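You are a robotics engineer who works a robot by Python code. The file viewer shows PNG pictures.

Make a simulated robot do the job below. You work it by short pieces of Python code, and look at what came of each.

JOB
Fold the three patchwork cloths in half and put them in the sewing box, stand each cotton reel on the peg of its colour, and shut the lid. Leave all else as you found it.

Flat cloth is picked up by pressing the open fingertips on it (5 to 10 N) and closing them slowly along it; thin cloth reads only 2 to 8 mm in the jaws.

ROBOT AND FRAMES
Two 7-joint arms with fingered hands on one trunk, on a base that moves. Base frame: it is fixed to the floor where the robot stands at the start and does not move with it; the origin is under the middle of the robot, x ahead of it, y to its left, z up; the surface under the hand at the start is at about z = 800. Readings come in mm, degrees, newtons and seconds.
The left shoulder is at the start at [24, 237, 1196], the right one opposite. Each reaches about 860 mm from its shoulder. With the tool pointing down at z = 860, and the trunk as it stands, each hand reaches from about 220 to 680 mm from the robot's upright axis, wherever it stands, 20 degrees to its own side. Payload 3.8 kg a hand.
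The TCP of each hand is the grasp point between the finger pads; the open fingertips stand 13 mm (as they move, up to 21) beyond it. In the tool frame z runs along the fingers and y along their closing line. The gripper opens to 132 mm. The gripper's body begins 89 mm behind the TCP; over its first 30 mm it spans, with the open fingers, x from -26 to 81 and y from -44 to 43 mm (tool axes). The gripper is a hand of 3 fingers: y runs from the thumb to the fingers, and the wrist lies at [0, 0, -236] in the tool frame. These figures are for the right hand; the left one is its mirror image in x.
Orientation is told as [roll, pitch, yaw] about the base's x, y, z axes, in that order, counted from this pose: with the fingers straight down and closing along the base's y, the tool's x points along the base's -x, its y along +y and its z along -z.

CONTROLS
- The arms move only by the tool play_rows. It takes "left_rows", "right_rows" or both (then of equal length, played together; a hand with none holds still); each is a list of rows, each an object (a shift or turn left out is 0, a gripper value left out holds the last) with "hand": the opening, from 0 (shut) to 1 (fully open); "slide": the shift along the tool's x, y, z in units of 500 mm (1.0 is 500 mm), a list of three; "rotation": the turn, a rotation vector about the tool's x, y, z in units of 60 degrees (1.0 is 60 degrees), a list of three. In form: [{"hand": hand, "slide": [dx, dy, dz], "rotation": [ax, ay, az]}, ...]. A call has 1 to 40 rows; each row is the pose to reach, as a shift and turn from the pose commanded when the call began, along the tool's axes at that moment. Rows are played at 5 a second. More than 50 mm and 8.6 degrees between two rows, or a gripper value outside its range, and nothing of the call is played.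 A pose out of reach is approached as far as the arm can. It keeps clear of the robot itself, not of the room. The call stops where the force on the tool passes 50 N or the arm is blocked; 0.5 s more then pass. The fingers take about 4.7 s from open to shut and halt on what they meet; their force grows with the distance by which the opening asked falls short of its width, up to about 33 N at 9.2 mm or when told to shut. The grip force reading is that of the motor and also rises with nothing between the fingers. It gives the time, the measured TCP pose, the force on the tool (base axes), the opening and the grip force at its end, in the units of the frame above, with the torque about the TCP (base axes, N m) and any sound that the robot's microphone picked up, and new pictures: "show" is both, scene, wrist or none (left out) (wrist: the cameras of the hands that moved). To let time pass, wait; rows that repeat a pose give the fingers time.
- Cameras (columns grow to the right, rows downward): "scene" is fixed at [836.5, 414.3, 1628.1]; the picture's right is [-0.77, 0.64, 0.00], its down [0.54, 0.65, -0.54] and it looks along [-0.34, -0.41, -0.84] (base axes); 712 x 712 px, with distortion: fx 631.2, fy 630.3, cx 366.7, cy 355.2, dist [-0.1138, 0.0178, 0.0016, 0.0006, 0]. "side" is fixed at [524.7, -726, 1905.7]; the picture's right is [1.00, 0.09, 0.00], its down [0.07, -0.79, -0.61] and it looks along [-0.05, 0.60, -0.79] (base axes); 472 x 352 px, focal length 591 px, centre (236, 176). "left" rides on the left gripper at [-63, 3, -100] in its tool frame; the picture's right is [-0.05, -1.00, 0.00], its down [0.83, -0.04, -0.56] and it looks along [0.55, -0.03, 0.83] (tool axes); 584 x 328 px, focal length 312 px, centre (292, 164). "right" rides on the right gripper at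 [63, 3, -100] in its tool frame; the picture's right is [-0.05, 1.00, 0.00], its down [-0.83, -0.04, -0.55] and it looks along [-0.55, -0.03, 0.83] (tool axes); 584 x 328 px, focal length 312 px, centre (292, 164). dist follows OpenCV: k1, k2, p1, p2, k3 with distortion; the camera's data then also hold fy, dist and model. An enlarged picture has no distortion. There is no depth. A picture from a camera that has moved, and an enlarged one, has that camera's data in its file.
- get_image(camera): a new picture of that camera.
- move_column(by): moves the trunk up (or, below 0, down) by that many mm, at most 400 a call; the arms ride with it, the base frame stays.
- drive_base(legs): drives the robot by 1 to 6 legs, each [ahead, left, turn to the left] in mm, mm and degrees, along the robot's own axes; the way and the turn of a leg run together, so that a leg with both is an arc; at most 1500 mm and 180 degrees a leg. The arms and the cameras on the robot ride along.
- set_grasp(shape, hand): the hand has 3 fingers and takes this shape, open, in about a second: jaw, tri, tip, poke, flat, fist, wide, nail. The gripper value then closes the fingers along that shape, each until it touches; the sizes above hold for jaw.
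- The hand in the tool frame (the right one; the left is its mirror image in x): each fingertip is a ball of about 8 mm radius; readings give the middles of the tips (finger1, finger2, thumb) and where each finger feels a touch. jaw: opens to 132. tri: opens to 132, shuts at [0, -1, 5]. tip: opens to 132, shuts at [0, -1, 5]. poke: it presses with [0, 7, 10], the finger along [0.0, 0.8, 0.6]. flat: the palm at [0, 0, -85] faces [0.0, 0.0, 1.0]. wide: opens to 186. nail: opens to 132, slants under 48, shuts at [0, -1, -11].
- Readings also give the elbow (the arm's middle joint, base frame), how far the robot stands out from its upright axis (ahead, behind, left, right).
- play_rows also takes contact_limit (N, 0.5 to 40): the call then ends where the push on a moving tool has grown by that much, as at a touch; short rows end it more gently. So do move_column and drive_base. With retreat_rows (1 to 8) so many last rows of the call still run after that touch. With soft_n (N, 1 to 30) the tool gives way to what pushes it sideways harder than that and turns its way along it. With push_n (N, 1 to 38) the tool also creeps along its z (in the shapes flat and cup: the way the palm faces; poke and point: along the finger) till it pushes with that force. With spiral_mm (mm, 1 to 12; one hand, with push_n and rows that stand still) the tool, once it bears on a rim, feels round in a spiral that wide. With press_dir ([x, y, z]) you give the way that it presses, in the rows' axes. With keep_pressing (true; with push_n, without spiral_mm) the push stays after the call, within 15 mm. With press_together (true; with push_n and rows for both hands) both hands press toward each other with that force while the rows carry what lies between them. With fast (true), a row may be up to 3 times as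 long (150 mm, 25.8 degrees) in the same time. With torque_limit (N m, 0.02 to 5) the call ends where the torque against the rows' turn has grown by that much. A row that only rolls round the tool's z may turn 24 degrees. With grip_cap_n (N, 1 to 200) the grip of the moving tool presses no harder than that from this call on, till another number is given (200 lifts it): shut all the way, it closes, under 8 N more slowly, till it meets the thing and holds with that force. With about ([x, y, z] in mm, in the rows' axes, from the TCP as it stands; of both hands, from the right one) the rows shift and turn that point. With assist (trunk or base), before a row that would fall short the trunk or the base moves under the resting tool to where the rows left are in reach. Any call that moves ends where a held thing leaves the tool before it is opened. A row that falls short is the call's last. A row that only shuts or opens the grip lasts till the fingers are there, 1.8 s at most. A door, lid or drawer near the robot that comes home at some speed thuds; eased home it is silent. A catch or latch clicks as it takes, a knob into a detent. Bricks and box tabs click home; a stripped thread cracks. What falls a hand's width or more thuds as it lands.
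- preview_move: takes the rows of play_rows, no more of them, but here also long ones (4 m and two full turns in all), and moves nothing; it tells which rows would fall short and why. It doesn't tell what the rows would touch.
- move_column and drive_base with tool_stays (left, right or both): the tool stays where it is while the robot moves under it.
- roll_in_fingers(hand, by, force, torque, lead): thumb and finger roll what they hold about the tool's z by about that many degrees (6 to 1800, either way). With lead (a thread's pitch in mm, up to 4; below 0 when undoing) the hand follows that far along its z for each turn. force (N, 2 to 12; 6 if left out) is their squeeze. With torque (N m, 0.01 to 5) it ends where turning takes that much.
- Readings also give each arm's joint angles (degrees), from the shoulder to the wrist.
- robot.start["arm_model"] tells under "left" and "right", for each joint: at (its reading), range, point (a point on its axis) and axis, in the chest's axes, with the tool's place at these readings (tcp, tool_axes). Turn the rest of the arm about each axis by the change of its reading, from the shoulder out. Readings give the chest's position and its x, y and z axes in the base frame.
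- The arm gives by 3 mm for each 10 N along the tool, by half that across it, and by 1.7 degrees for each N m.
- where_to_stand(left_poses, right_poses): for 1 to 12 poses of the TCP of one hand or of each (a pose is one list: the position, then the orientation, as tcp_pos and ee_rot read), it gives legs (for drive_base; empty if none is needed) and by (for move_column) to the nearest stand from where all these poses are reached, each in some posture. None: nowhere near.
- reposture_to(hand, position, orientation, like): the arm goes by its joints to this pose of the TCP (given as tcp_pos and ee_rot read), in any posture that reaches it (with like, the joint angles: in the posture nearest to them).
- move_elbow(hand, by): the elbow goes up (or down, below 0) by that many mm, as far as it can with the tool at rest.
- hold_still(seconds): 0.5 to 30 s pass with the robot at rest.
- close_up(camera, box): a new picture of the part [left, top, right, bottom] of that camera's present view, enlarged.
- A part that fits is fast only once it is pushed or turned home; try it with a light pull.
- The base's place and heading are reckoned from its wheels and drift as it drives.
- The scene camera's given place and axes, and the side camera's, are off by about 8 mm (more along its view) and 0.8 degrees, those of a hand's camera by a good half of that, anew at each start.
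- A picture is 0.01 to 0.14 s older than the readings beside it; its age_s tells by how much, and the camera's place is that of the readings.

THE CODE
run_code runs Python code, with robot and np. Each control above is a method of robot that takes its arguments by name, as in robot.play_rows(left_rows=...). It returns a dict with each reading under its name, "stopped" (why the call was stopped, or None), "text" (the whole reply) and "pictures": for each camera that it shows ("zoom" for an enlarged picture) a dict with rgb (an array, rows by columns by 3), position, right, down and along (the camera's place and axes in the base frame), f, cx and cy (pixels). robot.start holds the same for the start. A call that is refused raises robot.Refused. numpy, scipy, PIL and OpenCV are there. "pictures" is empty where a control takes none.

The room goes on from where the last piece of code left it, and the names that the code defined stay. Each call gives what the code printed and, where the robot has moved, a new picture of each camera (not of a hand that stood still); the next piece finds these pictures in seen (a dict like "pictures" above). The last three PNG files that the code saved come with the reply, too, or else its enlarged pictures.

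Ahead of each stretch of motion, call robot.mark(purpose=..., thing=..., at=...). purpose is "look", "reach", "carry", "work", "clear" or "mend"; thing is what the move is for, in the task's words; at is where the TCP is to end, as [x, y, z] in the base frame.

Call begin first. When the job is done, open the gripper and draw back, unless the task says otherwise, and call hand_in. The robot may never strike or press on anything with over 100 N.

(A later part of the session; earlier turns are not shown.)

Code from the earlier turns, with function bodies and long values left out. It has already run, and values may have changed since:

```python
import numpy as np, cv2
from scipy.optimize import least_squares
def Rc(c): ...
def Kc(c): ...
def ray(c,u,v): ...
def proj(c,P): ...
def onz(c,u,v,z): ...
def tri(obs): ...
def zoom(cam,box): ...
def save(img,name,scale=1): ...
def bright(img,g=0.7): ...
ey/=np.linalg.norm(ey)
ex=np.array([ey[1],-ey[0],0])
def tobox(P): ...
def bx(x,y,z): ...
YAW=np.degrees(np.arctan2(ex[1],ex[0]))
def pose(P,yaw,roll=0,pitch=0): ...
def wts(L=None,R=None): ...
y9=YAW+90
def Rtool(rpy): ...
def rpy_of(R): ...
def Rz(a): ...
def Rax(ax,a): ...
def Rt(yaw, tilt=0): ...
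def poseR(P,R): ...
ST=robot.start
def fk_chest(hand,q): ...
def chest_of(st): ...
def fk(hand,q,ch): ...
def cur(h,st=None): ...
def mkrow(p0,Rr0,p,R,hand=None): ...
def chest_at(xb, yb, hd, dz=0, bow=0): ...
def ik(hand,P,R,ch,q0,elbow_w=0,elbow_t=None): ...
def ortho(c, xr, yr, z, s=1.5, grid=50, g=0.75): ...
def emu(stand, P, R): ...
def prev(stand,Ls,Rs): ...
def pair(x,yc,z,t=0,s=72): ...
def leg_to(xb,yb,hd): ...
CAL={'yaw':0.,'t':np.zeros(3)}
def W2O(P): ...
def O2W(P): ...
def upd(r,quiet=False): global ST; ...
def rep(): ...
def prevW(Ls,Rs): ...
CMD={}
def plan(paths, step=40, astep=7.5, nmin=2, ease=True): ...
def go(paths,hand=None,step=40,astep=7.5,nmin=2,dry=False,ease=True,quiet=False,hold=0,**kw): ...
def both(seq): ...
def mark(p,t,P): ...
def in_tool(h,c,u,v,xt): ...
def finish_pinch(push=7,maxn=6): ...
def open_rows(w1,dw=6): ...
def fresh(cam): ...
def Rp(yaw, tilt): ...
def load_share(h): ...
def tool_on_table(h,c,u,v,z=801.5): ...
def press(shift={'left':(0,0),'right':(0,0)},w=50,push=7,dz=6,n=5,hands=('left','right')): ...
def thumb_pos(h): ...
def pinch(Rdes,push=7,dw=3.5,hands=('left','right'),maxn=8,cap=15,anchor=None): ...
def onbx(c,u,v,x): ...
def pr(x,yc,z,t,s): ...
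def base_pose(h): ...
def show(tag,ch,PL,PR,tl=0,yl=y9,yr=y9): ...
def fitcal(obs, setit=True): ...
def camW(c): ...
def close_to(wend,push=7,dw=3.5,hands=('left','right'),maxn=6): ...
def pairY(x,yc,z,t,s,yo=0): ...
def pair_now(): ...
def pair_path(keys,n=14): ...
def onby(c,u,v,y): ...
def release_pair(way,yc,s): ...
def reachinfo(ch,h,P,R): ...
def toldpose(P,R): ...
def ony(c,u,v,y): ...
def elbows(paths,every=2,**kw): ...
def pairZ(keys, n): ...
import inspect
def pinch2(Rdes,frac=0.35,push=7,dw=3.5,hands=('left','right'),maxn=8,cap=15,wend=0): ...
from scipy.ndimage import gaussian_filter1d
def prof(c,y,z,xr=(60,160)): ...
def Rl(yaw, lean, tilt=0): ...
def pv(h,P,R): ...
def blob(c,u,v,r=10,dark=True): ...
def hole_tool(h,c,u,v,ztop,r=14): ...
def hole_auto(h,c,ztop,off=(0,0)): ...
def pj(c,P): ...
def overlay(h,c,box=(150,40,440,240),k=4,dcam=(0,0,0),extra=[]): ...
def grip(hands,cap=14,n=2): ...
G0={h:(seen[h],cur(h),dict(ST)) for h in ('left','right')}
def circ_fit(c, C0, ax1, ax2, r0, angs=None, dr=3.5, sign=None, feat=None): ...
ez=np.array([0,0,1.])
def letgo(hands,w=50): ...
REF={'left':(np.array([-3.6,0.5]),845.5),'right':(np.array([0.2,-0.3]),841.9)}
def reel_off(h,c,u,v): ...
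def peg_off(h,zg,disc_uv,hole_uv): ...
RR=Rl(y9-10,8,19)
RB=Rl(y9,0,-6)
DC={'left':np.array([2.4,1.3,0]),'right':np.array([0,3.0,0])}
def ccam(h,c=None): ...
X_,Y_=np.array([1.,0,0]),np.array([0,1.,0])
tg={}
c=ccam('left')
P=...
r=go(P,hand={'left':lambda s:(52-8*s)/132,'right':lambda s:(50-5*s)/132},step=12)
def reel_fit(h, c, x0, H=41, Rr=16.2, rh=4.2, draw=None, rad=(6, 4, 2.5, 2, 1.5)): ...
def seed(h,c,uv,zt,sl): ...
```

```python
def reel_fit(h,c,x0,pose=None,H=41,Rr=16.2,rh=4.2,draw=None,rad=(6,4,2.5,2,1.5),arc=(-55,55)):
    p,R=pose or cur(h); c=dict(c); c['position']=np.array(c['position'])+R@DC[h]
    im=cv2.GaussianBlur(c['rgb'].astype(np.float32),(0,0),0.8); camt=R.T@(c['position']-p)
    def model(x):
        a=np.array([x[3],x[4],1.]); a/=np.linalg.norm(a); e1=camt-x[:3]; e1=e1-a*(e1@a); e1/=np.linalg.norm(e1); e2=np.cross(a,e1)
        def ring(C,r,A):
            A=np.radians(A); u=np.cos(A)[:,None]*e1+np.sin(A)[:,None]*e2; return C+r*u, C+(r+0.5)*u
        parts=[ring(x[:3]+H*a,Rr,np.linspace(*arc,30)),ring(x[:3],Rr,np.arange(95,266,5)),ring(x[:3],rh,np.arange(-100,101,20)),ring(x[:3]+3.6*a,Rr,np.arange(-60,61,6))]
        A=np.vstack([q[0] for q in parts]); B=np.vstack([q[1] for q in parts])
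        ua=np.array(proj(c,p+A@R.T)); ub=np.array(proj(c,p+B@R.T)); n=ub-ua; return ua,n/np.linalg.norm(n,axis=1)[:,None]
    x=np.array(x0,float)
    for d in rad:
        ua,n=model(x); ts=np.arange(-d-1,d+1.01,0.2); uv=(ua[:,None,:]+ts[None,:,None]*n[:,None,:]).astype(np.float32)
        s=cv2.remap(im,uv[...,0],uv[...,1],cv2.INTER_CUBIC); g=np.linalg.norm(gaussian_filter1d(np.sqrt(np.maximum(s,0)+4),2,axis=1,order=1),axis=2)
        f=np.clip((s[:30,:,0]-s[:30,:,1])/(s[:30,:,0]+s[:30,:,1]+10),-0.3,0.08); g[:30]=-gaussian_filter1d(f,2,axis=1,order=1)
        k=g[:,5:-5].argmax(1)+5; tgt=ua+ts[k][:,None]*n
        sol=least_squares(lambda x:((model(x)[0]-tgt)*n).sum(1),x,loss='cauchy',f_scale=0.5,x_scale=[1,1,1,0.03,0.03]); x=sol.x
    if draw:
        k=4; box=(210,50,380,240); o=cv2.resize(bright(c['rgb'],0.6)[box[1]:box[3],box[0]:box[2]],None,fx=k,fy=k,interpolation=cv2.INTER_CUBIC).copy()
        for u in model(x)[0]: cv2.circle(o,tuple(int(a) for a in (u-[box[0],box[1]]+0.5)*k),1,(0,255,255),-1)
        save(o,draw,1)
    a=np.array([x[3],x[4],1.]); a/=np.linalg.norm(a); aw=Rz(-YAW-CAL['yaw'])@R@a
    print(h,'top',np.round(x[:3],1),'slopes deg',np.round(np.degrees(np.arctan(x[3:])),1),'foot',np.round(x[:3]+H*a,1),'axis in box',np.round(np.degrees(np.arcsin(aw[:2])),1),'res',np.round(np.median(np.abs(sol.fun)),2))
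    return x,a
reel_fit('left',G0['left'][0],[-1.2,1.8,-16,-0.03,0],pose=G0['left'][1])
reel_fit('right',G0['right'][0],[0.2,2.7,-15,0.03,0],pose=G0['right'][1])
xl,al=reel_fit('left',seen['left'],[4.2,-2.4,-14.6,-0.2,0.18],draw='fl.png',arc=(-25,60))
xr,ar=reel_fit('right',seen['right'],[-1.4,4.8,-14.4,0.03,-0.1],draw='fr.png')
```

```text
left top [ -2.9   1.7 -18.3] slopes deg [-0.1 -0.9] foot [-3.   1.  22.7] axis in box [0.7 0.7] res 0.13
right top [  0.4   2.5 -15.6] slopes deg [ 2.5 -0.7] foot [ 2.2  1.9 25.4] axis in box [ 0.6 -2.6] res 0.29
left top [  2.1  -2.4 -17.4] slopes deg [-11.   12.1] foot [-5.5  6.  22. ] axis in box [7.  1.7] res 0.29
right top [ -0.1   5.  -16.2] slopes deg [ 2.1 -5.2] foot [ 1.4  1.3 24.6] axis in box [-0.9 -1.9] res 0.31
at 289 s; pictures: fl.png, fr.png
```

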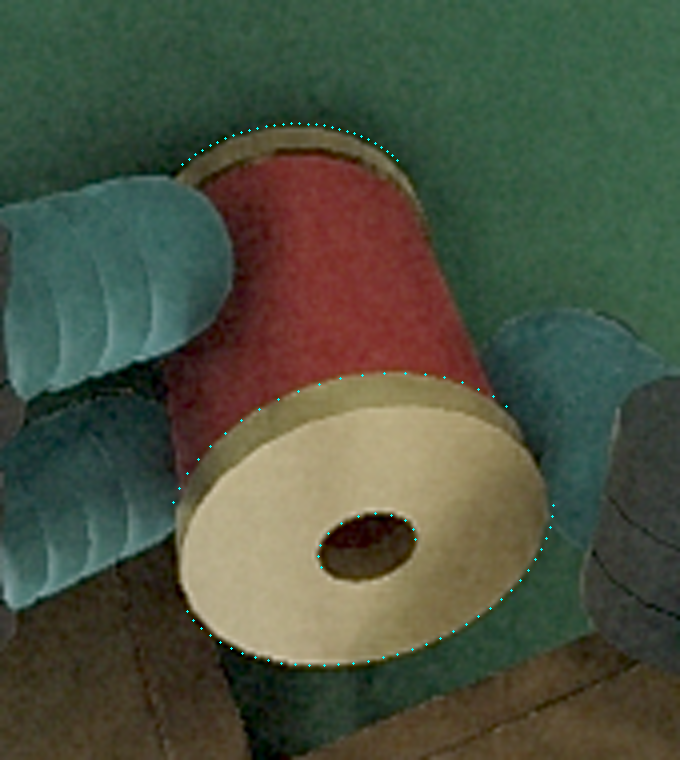

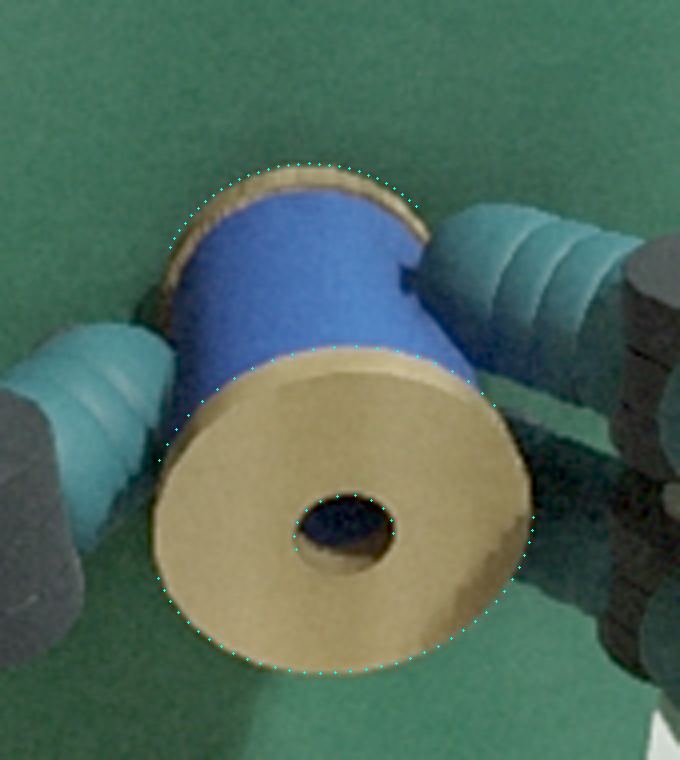

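```python
def upright(a):  # hand orientation (world) with closing axis along box x that makes tool vector a point down
    s=least_squares(lambda v:(Rl(y9,v[0],v[1])@a)[:2],[0,0]); return s.x, Rl(y9,*s.x)
vl,RL=upright(np.array([np.tan(np.radians(-10.9)),np.tan(np.radians(12.8)),1])); vr,RBp=upright(np.array([np.tan(np.radians(-0.3)),np.tan(np.radians(-4.7)),1]))
print(vl,vr)
FL=xl[:3]+41*al; FR=xr[:3]+41*ar
TLw=bx(-2.3,143.4,851.6+62)-RL@FL; TRw=bx(-1.6,-29.7,844.6+62)-RBp@FR; print(tobox(TLw),tobox(TRw))
mark('carry','red and blue cotton reels',TLw-62*ez)
P={'left':[(bx(213,219,866),RR),(bx(178,218,905),Rl(y9-9,8,17)),(bx(70,172,940),Rl(y9-4,9,13)),(TLw,RL)],
   'right':[(bx(-272,-66,862),RB),(bx(-215,-58,905),Rl(y9,0,-5.5)),(bx(-70,-37,938),RBp),(TRw,RBp)]}
elbows(P,step=34)
r=go(P,hand={'left':0,'right':0},step=34)
```

```text
[10.6 12.8] [ 0.3 -4.7]
[ -1.3 142.2 937. ] [  1.7 -28.2 931. ]
left [([-130.0, 364.0, 1125.0], 36, 0.0), ([-131.0, 400.0, 1148.0], 50, 0.0), ([-138.0, 434.0, 1166.0], 65, 0.0), ([-143.0, 451.0, 1179.0], 78, 0.0), ([-147.0, 462.0, 1183.0], 92, 0.0), ([-149.0, 468.0, 1181.0], 104, 0.0), ([-150.0, 468.0, 1180.0], 106, 0.0)]
right [([-283.0, -365.0, 1063.0], 141, 0.0), ([-260.0, -358.0, 1092.0], 139, 0.0), ([-238.0, -342.0, 1112.0], 128, 0.0), ([-216.0, -319.0, 1126.0], 114, 0.0), ([-196.0, -288.0, 1135.0], 99, 0.0), ([-180.0, -257.0, 1140.0], 84, 0.0), ([-177.0, -249.0, 1141.0], 81, 0.0)]
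12 rows
t 291.7 stopped None base [146.8, 2.8, 7.3] chest [127.9, -2.0, 1183.6]
  left tcp [ -1.4 142.5 938.1] rot [-12.9, 10.8, 101.4] F [0.4, 0.0, -0.7] w 25.2 g 14.0 elb [-149.6  468.  1180.9]
  right tcp [  2.1 -27.6 930.8] rot [4.9, 0.0, 101.8] F [-0.2, -0.1, 0.2] w 24.2 g 14.0 elb [-173.7 -252.4 1181. ]
  >> left_touch: [[-9.2, 11.3, 5.4], [9.9, 15.1, 5.5], [1.5, -15.1, 2.5]]
  >> right_touch: [[8.6, 14.6, 4.3], [-7.5, 15.5, 3.9], [0.6, -14.1, 3.9]]
at 292 s; pictures: scene, right, left, side
```

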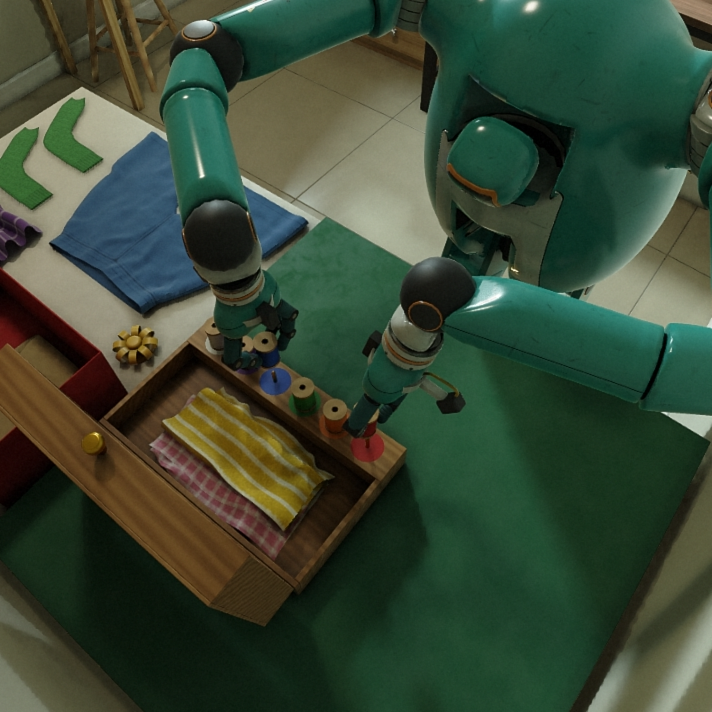

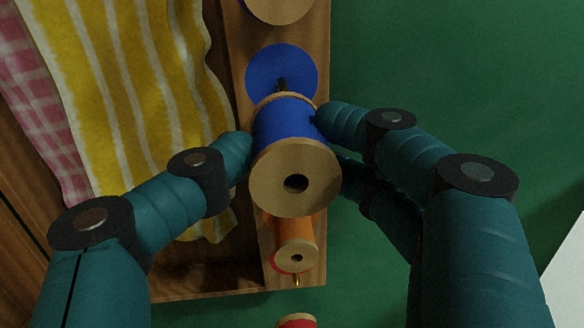

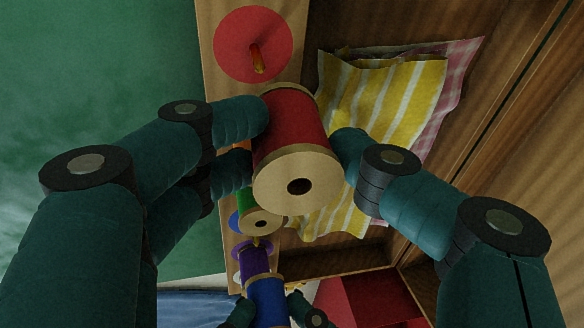

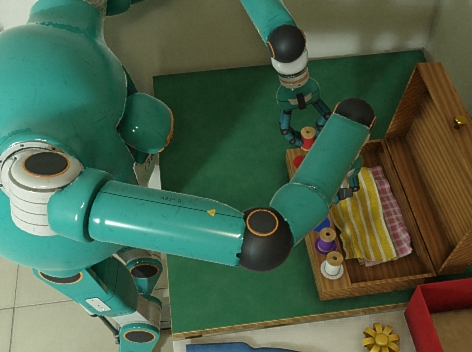

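```python
src=inspect.getsource(reel_fit).replace("f=np.clip((s[:30,:,0]-s[:30,:,1])/(s[:30,:,0]+s[:30,:,1]+10),-0.3,0.08); g[:30]=-gaussian_filter1d(f,2,axis=1,order=1)","pass").replace("def reel_fit","def reel_fit2")
exec(src)
xl2,al2=reel_fit2('left',seen['left'],[2.1,-1.6,-17.4,xl[3],xl[4]-0.03],draw='fl.png',arc=(-25,60),rad=(2.5,2,1.5,1.5))
xr2,ar2=reel_fit2('right',seen['right'],xr,draw='fr.png',rad=(2,1.5,1.5))
for h,uv,x,a,arcs in (('left',(252,44),xl2,al2,None),('right',(281,78),xr2,ar2,np.arange(-20,201,5))):
    c=ccam(h); p,R=cur(h)
    for zd in ((848,851.6) if h=='left' else (842,844.6)):
        e1=Rz(CAL['yaw'])@ex; e2=Rz(CAL['yaw'])@ey*(1 if h=='left' else -1)
        D,rd,ed,nd=circ_fit(c,onz(c,*uv,zd),e1,e2,23,angs=arcs)
        F=p+R@(x[:3]+41*a); print(h,'disc',np.round(tobox(O2W(D)),1),rd,ed,'foot',np.round(tobox(O2W(F)),1))
```

```text
left top [  2.9  -2.5 -16.5] slopes deg [-10.4  10.6] foot [-4.4  4.9 23.2] axis in box [ 2.2 -0.5] res 0.35
right top [ -0.5   4.9 -15.7] slopes deg [ 2.2 -5.7] foot [ 1.1  0.8 25.1] axis in box [ 0.8 -2.2] res 0.28
left disc [ -4.8 142.5 848. ] 22.72 0.09 foot [ -1.  142.4 914. ]
left disc [ -5.3 144.1 851.6] 22.25 0.09 foot [ -1.  142.4 914. ]
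right disc [ -2.5 -27.3 842. ] 22.45 0.09 foot [ -0.8 -28.7 905.9]
right disc [ -2.4 -28.1 844.6] 22.16 0.1 foot [ -0.8 -28.7 905.9]
at 292 s; pictures: fl.png, fr.png
```

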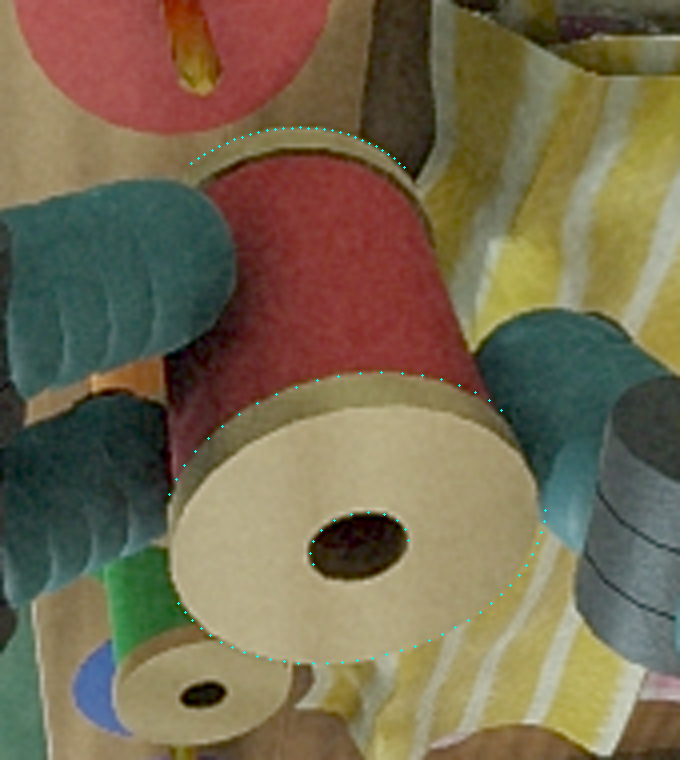

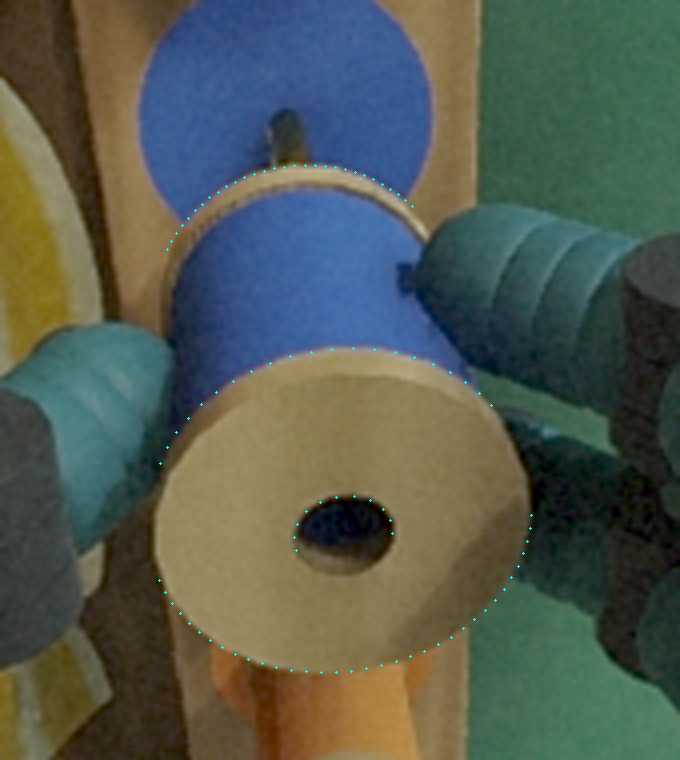

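```python
RL2=Rl(y9,10.4,11.3); FL=xl2[:3]+41*al2; FR=xr2[:3]+41*ar2
def tl_(z): return bx(-3.5,142.9,z)-RL2@FL
def tr_(z): return bx(-1.9,-29.0,z)-RBp@FR
print(tobox(tl_(851)),tobox(tr_(844.6)))
CMD.clear()
r=go({'left':[(tl_(899),RL2),(tl_(884),RL2)],'right':[(tr_(892),RBp),(tr_(877),RBp)]},hand={'left':0,'right':0},step=20)
r=go({'left':[(tl_(849),RL2)],'right':[(tr_(842.8),RBp)]},hand={'left':0,'right':0},step=4.5,ease=False,contact_limit=4)
```

```text
[ -3.2 142.9 875.1] [  1.  -27.8 869.5]
2 rows
t 292.7 stopped None base [146.8, 2.8, 7.3] chest [127.9, -2.0, 1183.6]
  left tcp [ -2.9 143.  907.6] rot [-11.2, 10.2, 101.3] F [0.4, 0.0, -0.6] w 25.7 g 14.0 elb [-148.4  463.9 1168.7]
  right tcp [  1.  -27.4 902.3] rot [4.5, 0.3, 101.3] F [0.0, -0.1, 0.2] w 24.2 g 13.8 elb [-174.4 -251.1 1165.9]
  >> left_touch: [[-9.6, 12.2, 5.8], [9.6, 15.3, 5.2], [0.8, -14.8, 3.0]]
  >> right_touch: [[8.6, 15.1, 3.6], [-7.6, 16.1, 3.7], [-0.7, -13.9, 4.1]]
8 rows
t 295.2 stopped stopped in row 8 (left hand): the force on the tool changed by as much as was asked; the commanded pose now lies on the row's line, as far along as the tool got base [146.8, 2.8, 7.3] chest [128.2, -1.9, 1183.3]
  left tcp [ -3.3 142.6 875.4] rot [-11.1, 10.2, 101.4] F [0.2, 0.0, 1.1] w 26.0 g 14.2 elb [-150.   462.1 1150.1]
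  right tcp [  1.1 -27.3 869.4] rot [4.6, 0.3, 101.3] F [0.4, 0.0, 1.6] w 24.1 g 14.0 elb [-174.7 -248.1 1150.9]
  >> left_touch: [[-9.6, 12.3, 6.6], [9.5, 15.2, 4.9], [0.4, -16.1, 3.0]]
  >> right_touch: [[7.6, 14.5, 3.6], [-7.8, 15.5, 3.7], [-0.2, -13.3, 4.1]]
at 295 s; pictures: scene, right, left, side
```

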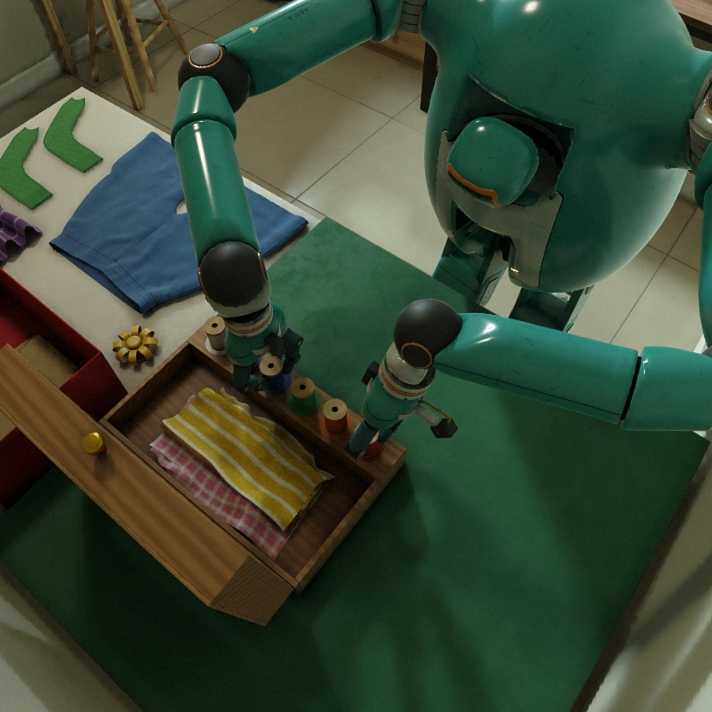

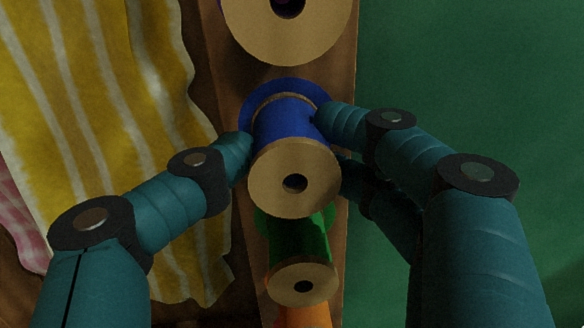

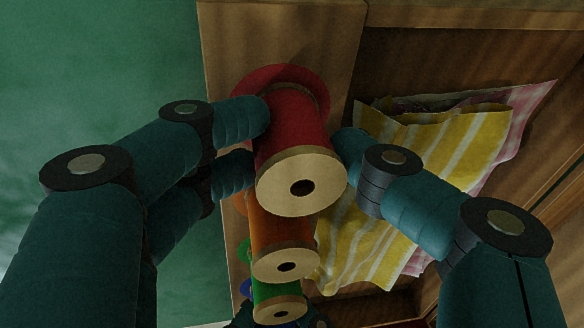

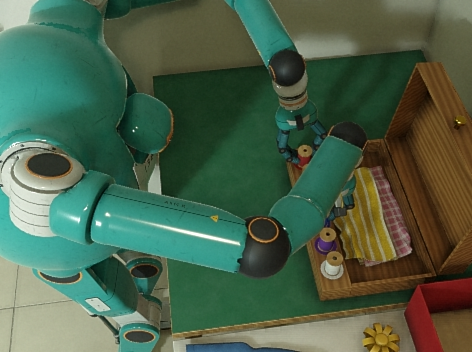

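```python
ks=robot.close_up(camera='scene',box=[63,413,123,473])['pictures']['zoom']; save(bright(ks['rgb']),'ks.png',1)
kd=robot.close_up(camera='side',box=[432,105,472,141])['pictures']['zoom']; save(bright(kd['rgb']),'kd.png',2)
ld=robot.close_up(camera='side',box=[360,50,472,300])['pictures']['zoom']; save(bright(ld['rgb'])[:,150:330],'ld.png',3)
```

```text
at 295 s; pictures: ks.png, kd.png, ld.png
```

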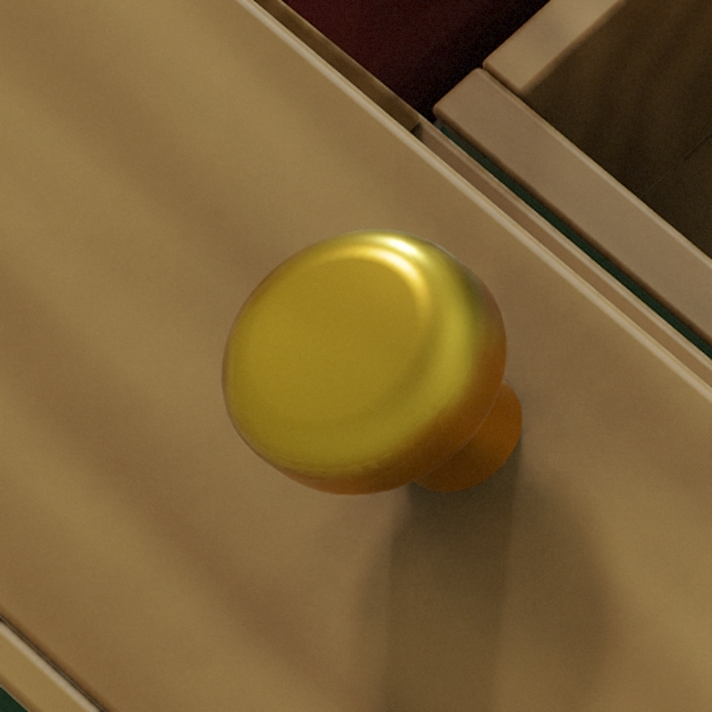

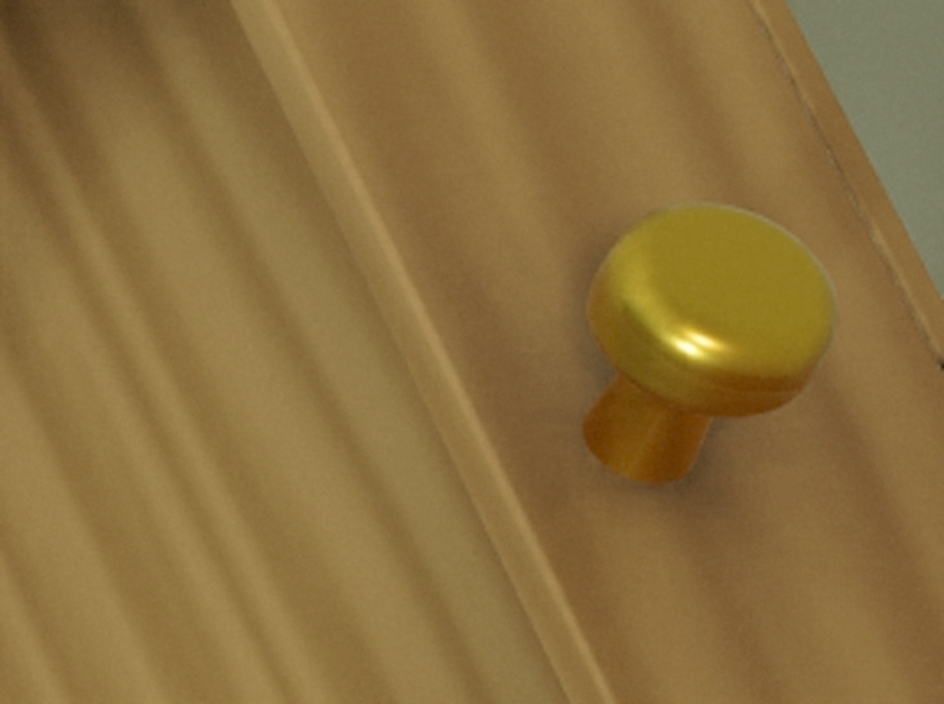

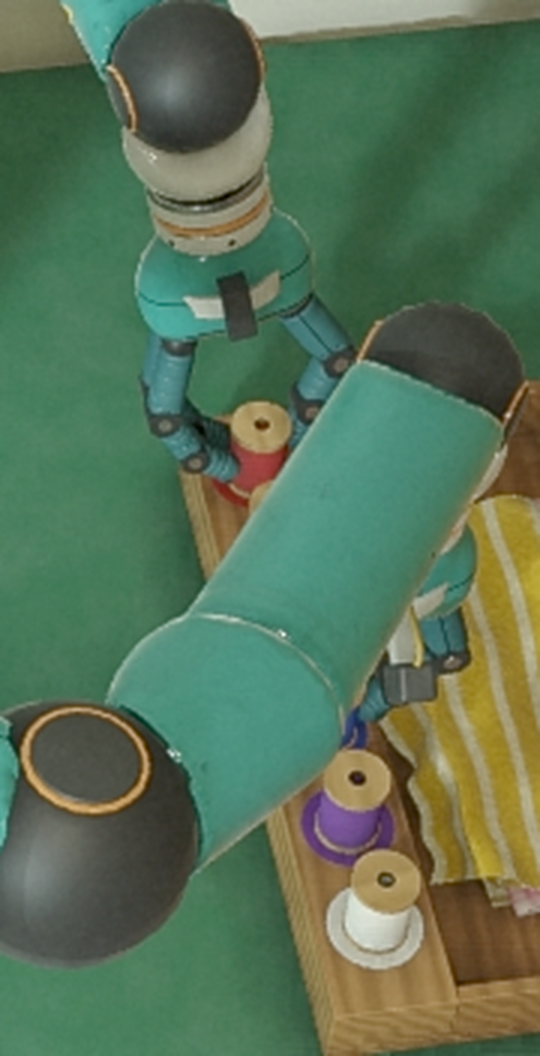

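```python
for nm,obs in {'head':[(ks,364.5,362.5),(kd,712/2,310/2)],'stem base':[(ks,455,428),(kd,643/2,436/2)],'top face':[(ks,338,343),(kd,722/2,280/2)]}.items():
    P,e=tri(obs); print(nm,np.round(tobox(P),1),e)
d=np.linalg.norm(bx(248,3,1085)-np.array(kd['position'])); print('head dia side',124*d/kd['f'],'stem',62*d/kd['f'])
a=robot.close_up(camera='scene',box=[190,530,310,650])['pictures']['zoom']; save(bright(a['rgb']),'a.png',1.4)
b=robot.close_up(camera='side',box=[352,55,472,155])['pictures']['zoom']; save(bright(b['rgb']),'b.png',2)
c_=robot.close_up(camera='side',box=[382,215,472,295])['pictures']['zoom']; save(bright(c_['rgb']),'c.png',2)
```

```text
head [ 246.7    3.3 1089.3] [0.8, 0.8]
stem base [ 244.9    3.  1072. ] [0.7, 0.7]
top face [ 246.8    3.1 1093.6] [1.3, 1.3]
head dia side 25.55621962338795 stem 12.778109811693975
at 295 s; pictures: a.png, b.png, c.png
```

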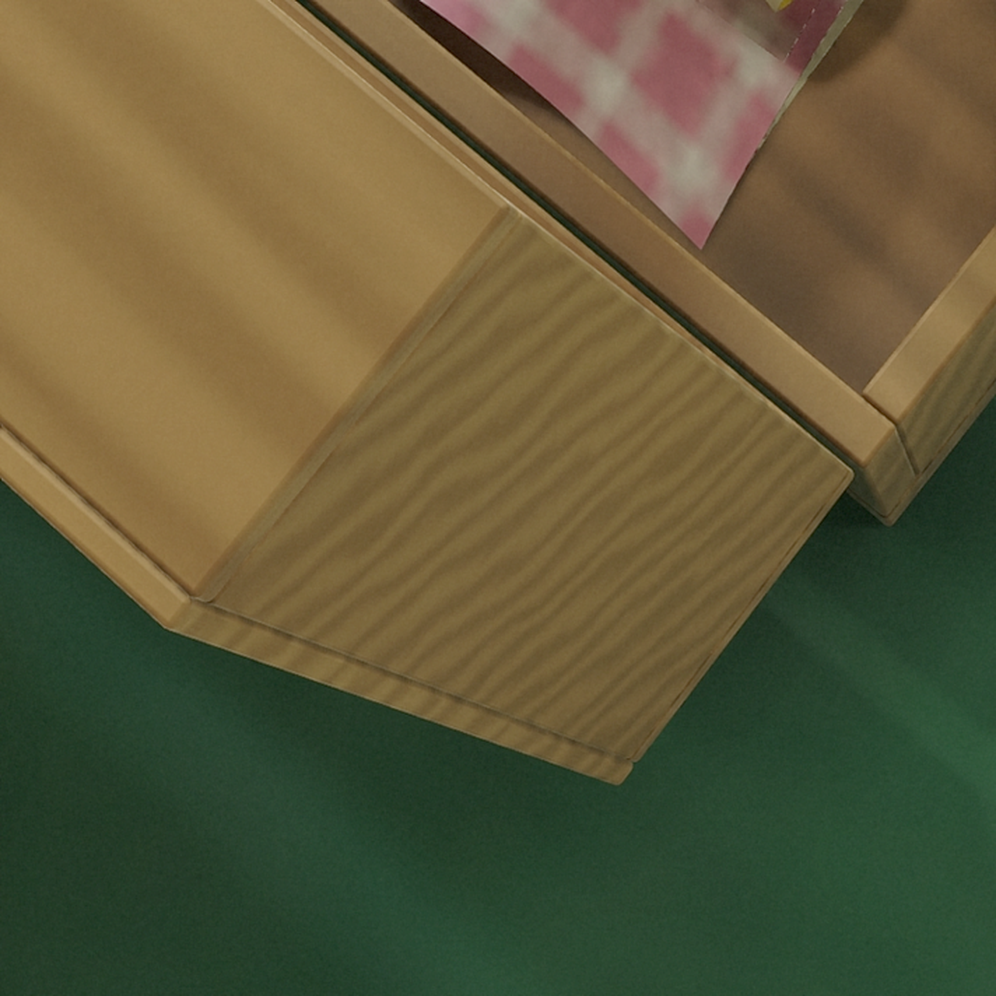

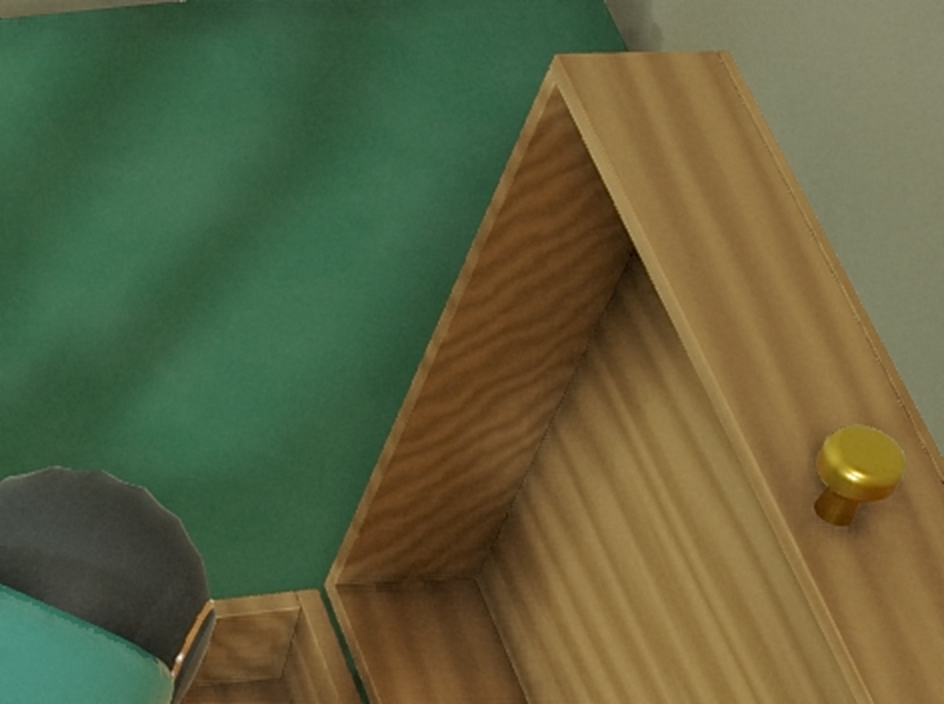

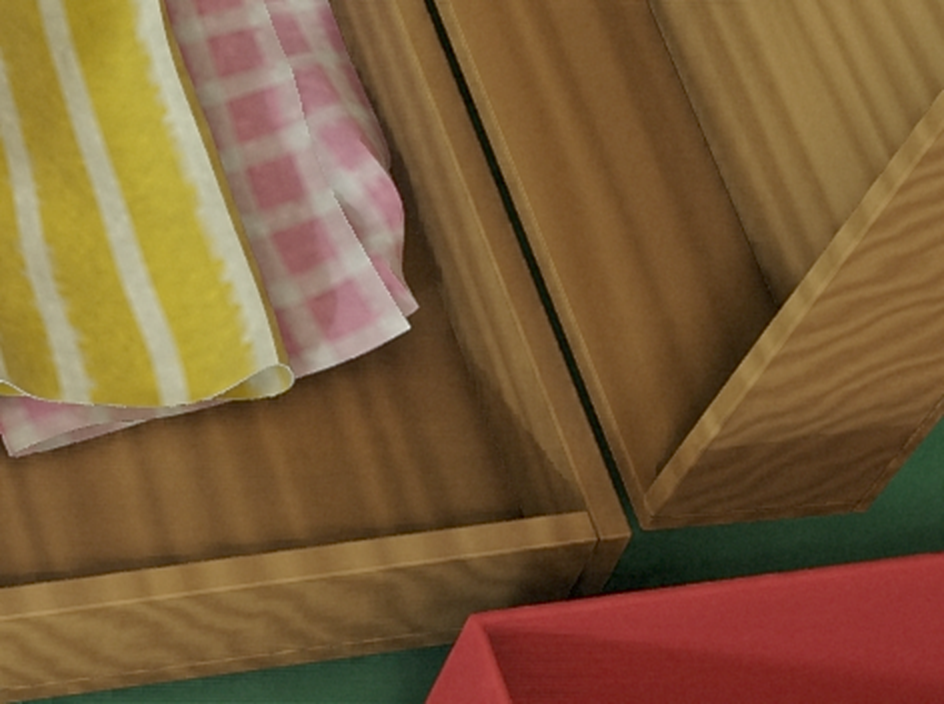

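```python
ka=1/1.4
pts={}
for nm,obs in {'rimFL':[(a,517*ka,208*ka),(b,556/2,55/2)],'topFL':[(a,168*ka,630*ka),(b,727/2,52/2)],'rimBL':[(a,853*ka,474*ka),(b,326/2,588/2)],'boxBL':[(a,897*ka,425*ka),(b,319/2,590/2)]}.items():
    P,e=tri(obs); pts[nm]=tobox(P); print(nm,np.round(tobox(P),1),e)
print('topBL',onby(a,620*ka,785*ka,185.5))
print('rimBR',onby(c_,641/2,529/2,-185),'topBR',onby(c_,866/2,511/2,-185),'boxBR',onby(c_,631/2,538/2,-185),'at z837',tobox(onz(c_,631/2,538/2,837)))
u=pts['rimFL']-pts['rimBL']; print('len',np.hypot(u[0],u[2]),'angle',np.degrees(np.arctan2(u[2],-u[0])))
```

```text
rimFL [ 228.1  187.9 1070.9] [0.7, 0.7]
topFL [ 282.8  187.7 1065.7] [1.4, 1.4]
rimBL [204.3 185.2 838.2] [0.1, 0.1]
boxBL [197.8 184.6 840.1] [3.4, 3.4]
topBL [258.7 185.5 831.2]
rimBR [ 204.8 -185.   843.7] topBR [ 259.9 -185.   838.5] boxBR [ 203.6 -185.   839.7] at z837 [ 204.8 -183.7  837. ]
len 234.0063535728965 angle 95.85395392187841
at 295 s; pictures: none, as the robot has not moved
```

```python
HG=np.array([202.5,837.5]); KU,KW=255.0,18.3; KY=3.3
OFFR=np.array([0.5,1.5,3.5])   # told minus world for the right hand (box axes)
def lidpt(th,u,w,y=KY):
    t=np.radians(th); q=HG+u*np.array([-np.cos(t),np.sin(t)])+w*np.array([np.sin(t),np.cos(t)]); return np.array([q[0],y,q[1]])
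def hand_for(th,rho,w,at=0.0,gap=0.0,off=None):
    # thumb ball centre at 'at' along the knob's axis from the head's middle, 'gap' off its rim
    R=Rp(y9,90-th+rho); T=lidpt(th,KU+at,KW+20.5+gap)+(OFFR if off is None else off)
    return bx(*T)-R@np.array([0,-(w/2+8.3),4.0]),R
for th in (96,92,88,84,81,78,74,70):
    ok=None
    for rho in range(-4,60,3):
        w=np.interp(th,[74,78,81,84,88],[26,32,44,56,66]); P_,R_=hand_for(th,rho,w,gap=6 if th==96 else 0)
        q,e,a_,pts=ik('right',W2O(P_),Rz(CAL['yaw'])@R_,chest_of(ST),np.array([95,20,-75,30,85,-70,-150.]))
        if e<0.3 and q[3]>18: ok=(rho,np.round(q)); break
    print(th,ok,pv('right',P_,R_)[:90])
c=G0['right'][0]; p,R=G0['right'][1]
for nm,uv,xt in (('f distal',(391,117),22),('f mid',(478,171),22),('t distal',(193,160),10),('t mid',(88,218),10)):
    o,d=ray(c,*uv); o=R.T@(o-p)+DC['right']; d=R.T@d; print(nm,np.round(o+d*(xt-o[0])/d[0],1))
```

```text
96 (35, array([ 106.,   16.,  -75.,   24.,   83.,  -70., -153.])) every row is in reach
92 (26, array([ 107.,   19.,  -75.,   29.,   84.,  -76., -151.])) every row is in reach
88 (17, array([ 108.,   18.,  -74.,   26.,   87.,  -82., -153.])) every row is in reach
84 (11, array([ 108.,   20.,  -73.,   31.,   88.,  -85., -151.])) every row is in reach
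81 (5, array([ 109.,   17.,  -73.,   24.,   89.,  -88., -154.])) every row is in reach
78 (2, array([ 108.,   21.,  -73.,   33.,   89.,  -88., -150.])) every row is in reach
74 (-4, array([ 108.,   24.,  -73.,   38.,   90.,  -90., -147.])) every row is in reach
70 (-4, array([ 106.,   32.,  -74.,   58.,   88.,  -87., -135.])) every row is in reach
f distal [ 22.   34.5 -14.3]
f mid [ 22.   46.  -43.4]
t distal [ 10.  -28.2 -14.8]
t mid [ 10.  -48.7 -40.8]
at 295 s; pictures: scene, side
```

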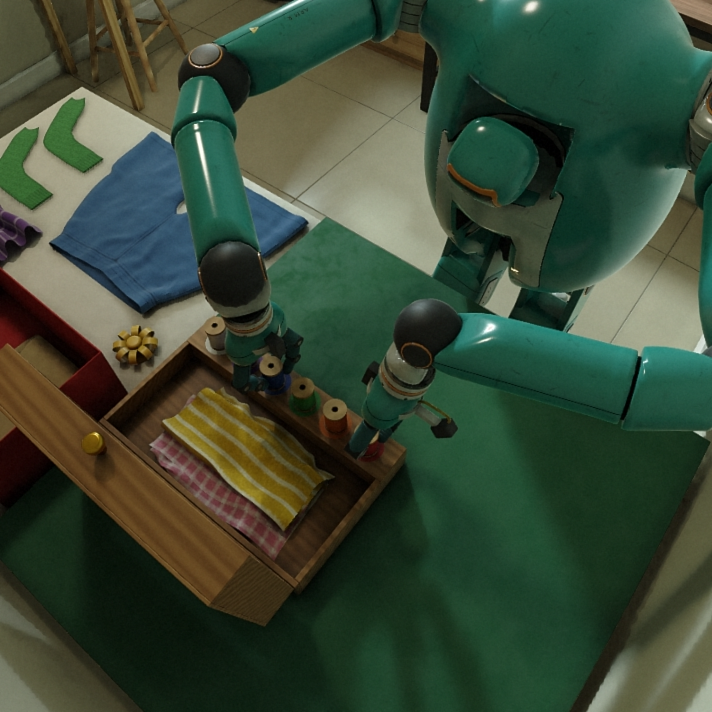

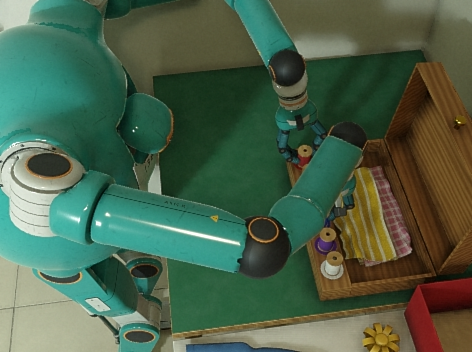

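```python
KEYS=np.array([[96,39,64,-1,6],[95,37,64,-1,0],[92,30,64,-1,0],[88,21,60,0,0],[84,14,50,0.5,0],[81,9,38,1,0],[78,5,27,1,0],[74,1,25,0,0],[60,-3,25,-1.5,0],[45,-5,25,-2.5,0],[30,-7,25,-3,0],[15,-8,25,-3.3,0],[0,-8,25,-3.3,0]],float)
q=np.array([106,16,-75,24,83,-70,-153.]); ch=chest_of(ST); seq=[]
for th,rho,w,at,gap in KEYS:
    P_,R_=hand_for(th,rho,w,at,gap); seq.append((P_,R_))
    q,e,a_,pts=ik('right',W2O(P_),Rz(CAL['yaw'])@R_,ch,q)
    F=tobox(P_+R_@np.array([0,w/2+8,5]))-OFFR; t=np.radians(th); d=F[[0,2]]-HG; u_=d@[-np.cos(t),np.sin(t)]; w_=d@[np.sin(t),np.cos(t)]
    cl_=np.hypot(max(u_-237.7,0) if u_>231 else 231-u_,max(1.5-w_,0))-8
    print(th,np.round(tobox(P_)),np.round(q),round(e,1),'elb',np.round(tobox(O2W(pts[3]))),'finger u,w',round(u_,1),round(w_,1),'clear',round(cl_,1))
pre=hand_for(96,40,64,30,7); print(tobox(pre[0]))
print(prevW(None,[(bx(1,-27,930),RBp),(bx(100,-10,1075),Rp(y9,16)),pre]+seq))
q0=np.array(ST['left_joint angles'])
for P_ in (bx(-120,170,1020),bx(-110,150,1000),bx(-60,170,960),bx(90,265,940)):
    q,e,a_,pts=ik('left',W2O(P_),Rz(CAL['yaw'])@Rl(y9,0),ch,q0); print(tobox(P_).round(),np.round(tobox(O2W(pts[3]))))
```

```text
96.0 [ 238.    5. 1070.] [ 104.   22.  -77.   38.   79.  -67. -143.] 0.0 elb [-155. -133. 1244.] finger u,w 202.7 -17.0 clear 25.8
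95.0 [ 227.    5. 1073.] [ 104.   24.  -77.   42.   79.  -68. -141.] 0.0 elb [-155. -145. 1249.] finger u,w 204.9 -24.7 clear 29.0
92.0 [ 213.    5. 1078.] [ 105.   24.  -76.   41.   82.  -73. -143.] 0.0 elb [-156. -142. 1254.] finger u,w 213.0 -30.2 clear 28.5
88.0 [ 196.    5. 1086.] [ 106.   23.  -75.   38.   85.  -78. -146.] 0.0 elb [-157. -135. 1261.] finger u,w 226.7 -32.1 clear 25.8
84.0 [ 182.    5. 1092.] [ 107.   24.  -74.   39.   86.  -82. -146.] 0.0 elb [-158. -136. 1266.] finger u,w 238.5 -25.3 clear 18.8
81.0 [ 174.    5. 1095.] [ 108.   23.  -74.   38.   88.  -84. -146.] 0.0 elb [-159. -134. 1269.] finger u,w 246.5 -14.7 clear 10.4
78.0 [ 166.    5. 1097.] [ 108.   25.  -74.   41.   88.  -85. -145.] 0.0 elb [-159. -141. 1271.] finger u,w 251.2 -4.2 clear 6.7
74.0 [ 149.    5. 1095.] [ 107.   29.  -74.   51.   88.  -86. -139.] 0.0 elb [-161. -166. 1272.] finger u,w 253.3 -2.5 clear 8.1
60.0 [  90.    5. 1074.] [ 102.   43.  -74.   88.   77.  -81. -115.] 0.0 elb [-178. -247. 1265.] finger u,w 254.7 -2.5 clear 9.4
45.0 [  33.    5. 1037.] [ 95.  48. -76. 115.  55. -82. -94.] 0.0 elb [-190. -285. 1236.] finger u,w 255.1 -2.4 clear 9.8
30.0 [-12.   5. 986.] [ 86.  46. -83. 130.  28. -90. -78.] 0.0 elb [-190. -289. 1183.] finger u,w 256.0 -2.3 clear 10.7
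15.0 [-42.   5. 926.] [  76.   39.  -98.  130.   -3. -100.  -68.] 0.0 elb [-193. -271. 1111.] finger u,w 256.5 -2.2 clear 11.1
0.0 [-56.   5. 860.] [  68.   30. -112.  115.  -28. -106.  -60.] 0.0 elb [-208. -241. 1043.] finger u,w 256.5 -2.2 clear 11.1
[ 242.7    4.8 1100.4]
every row is in reach
[-120.  170. 1020.] [-152.  467. 1246.]
[-110.  150. 1000.] [-142.  447. 1233.]
[-60. 170. 960.] [-144.  457. 1207.]
[ 90. 265. 940.] [-142.  453. 1188.]
at 295 s; pictures: scene, side
```

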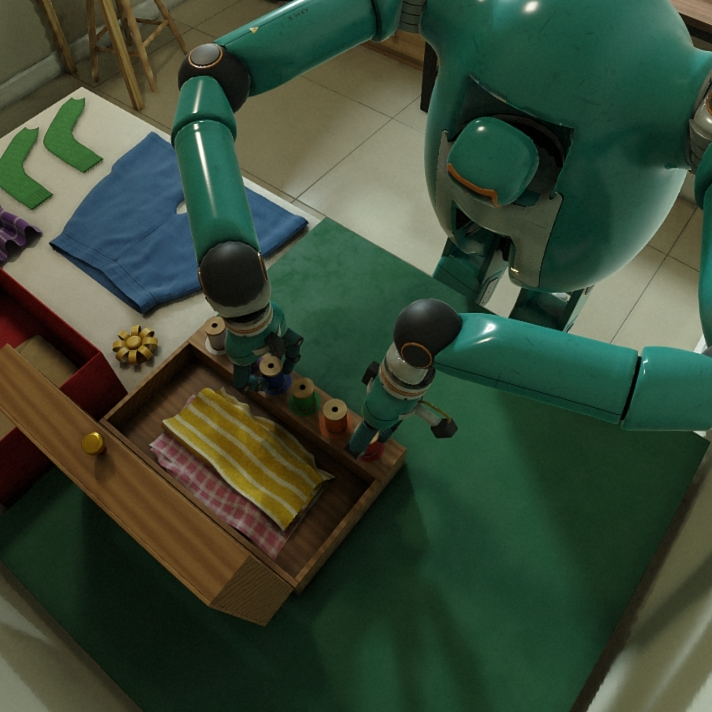

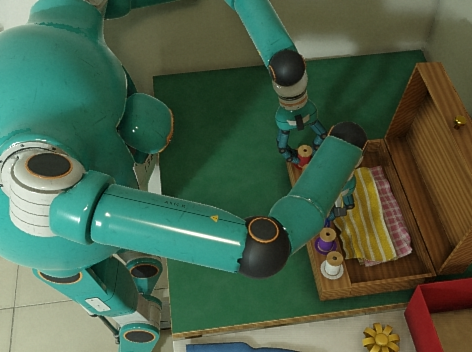

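```python
mark('clear','red and blue cotton reels',bx(-3,143,920))
r=upd(robot.play_rows(left_rows=[{'hand':46/132}],right_rows=[{'hand':46/132}])); CMD.clear()
if min(ST['left_gripper_width'],ST['right_gripper_width'])>40:
    pre=hand_for(96,40,64,34,8)
    mark('reach','lid of the sewing box',hand_for(96,39,64,-1,6)[0])
    P={'left':[(bx(-3.3,143,907),RL2),(bx(-15,146,940),Rl(y9,7,8)),(bx(-80,158,982),Rl(y9,1,1)),(bx(-112,163,992),Rl(y9,0,0)),(bx(-115,164,993),Rl(y9,0,0))],
       'right':[(bx(1.1,-27.3,902),RBp),(bx(12,-25,945),Rp(y9,-2)),(bx(110,-8,1075),Rp(y9,17)),(bx(215,4,1112),Rp(y9,32)),pre]}
    elbows(P,step=36)
    r=go(P,hand={'left':46/132,'right':lambda s:(46+18*min(1,max(0,(s-0.2)*2)))/132},step=36)
    ks=robot.close_up(camera='scene',box=[30,350,180,500])['pictures']['zoom']; save(bright(ks['rgb']),'ks.png',1)
    kd=robot.close_up(camera='side',box=[392,70,472,150])['pictures']['zoom']; save(bright(kd['rgb']),'kd.png',2)
```

```text
t 297.1 stopped None base [146.8, 2.8, 7.3] chest [128.3, -1.9, 1183.4]
  left tcp [ -3.3 142.7 875.5] rot [-11.2, 10.3, 101.4] F [0.3, -0.1, -0.6] w 45.2 g 0.1 elb [-150.   462.1 1150.1]
  right tcp [  1.3 -27.2 869.8] rot [4.5, 0.3, 101.3] F [-0.1, 0.2, 0.5] w 45.8 g 0.0 elb [-174.7 -248.1 1150.9]
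left [([-149.0, 464.0, 1158.0], 104, 0.0), ([-144.0, 457.0, 1189.0], 104, 0.0), ([-143.0, 453.0, 1205.0], 106, 0.0), ([-143.0, 454.0, 1216.0], 110, 0.0), ([-145.0, 457.0, 1222.0], 114, 0.0), ([-146.0, 460.0, 1226.0], 117, 0.0), ([-147.0, 461.0, 1227.0], 118, 0.0), ([-147.0, 461.0, 1227.0], 118, 0.0)]
right [([-174.0, -250.0, 1158.0], 79, 0.0), ([-173.0, -253.0, 1190.0], 81, 0.0), ([-171.0, -246.0, 1223.0], 79, 0.0), ([-169.0, -228.0, 1250.0], 74, 0.0), ([-165.0, -204.0, 1263.0], 65, 0.0), ([-159.0, -162.0, 1265.0], 49, 0.0), ([-157.0, -118.0, 1255.0], 32, 0.0), ([-157.0, -118.0, 1255.0], 32, 0.0)]
13 rows
t 300.2 stopped None base [146.8, 2.8, 7.3] chest [128.0, -2.0, 1183.6]
  left tcp [-114.3  164.3  993.5] rot [-0.3, 0.1, 101.5] F [0.6, -0.2, -0.5] w 45.2 g 0.1 elb [-147.7  461.7 1225. ]
  right tcp [ 244.5    4.7 1102.9] rot [-33.8, 0.2, 101.4] F [0.0, -0.2, 0.4] w 63.5 g 0.0 elb [-156.9 -113.9 1252. ]
at 300 s; pictures: scene, right, left, side, ks.png, kd.png
```

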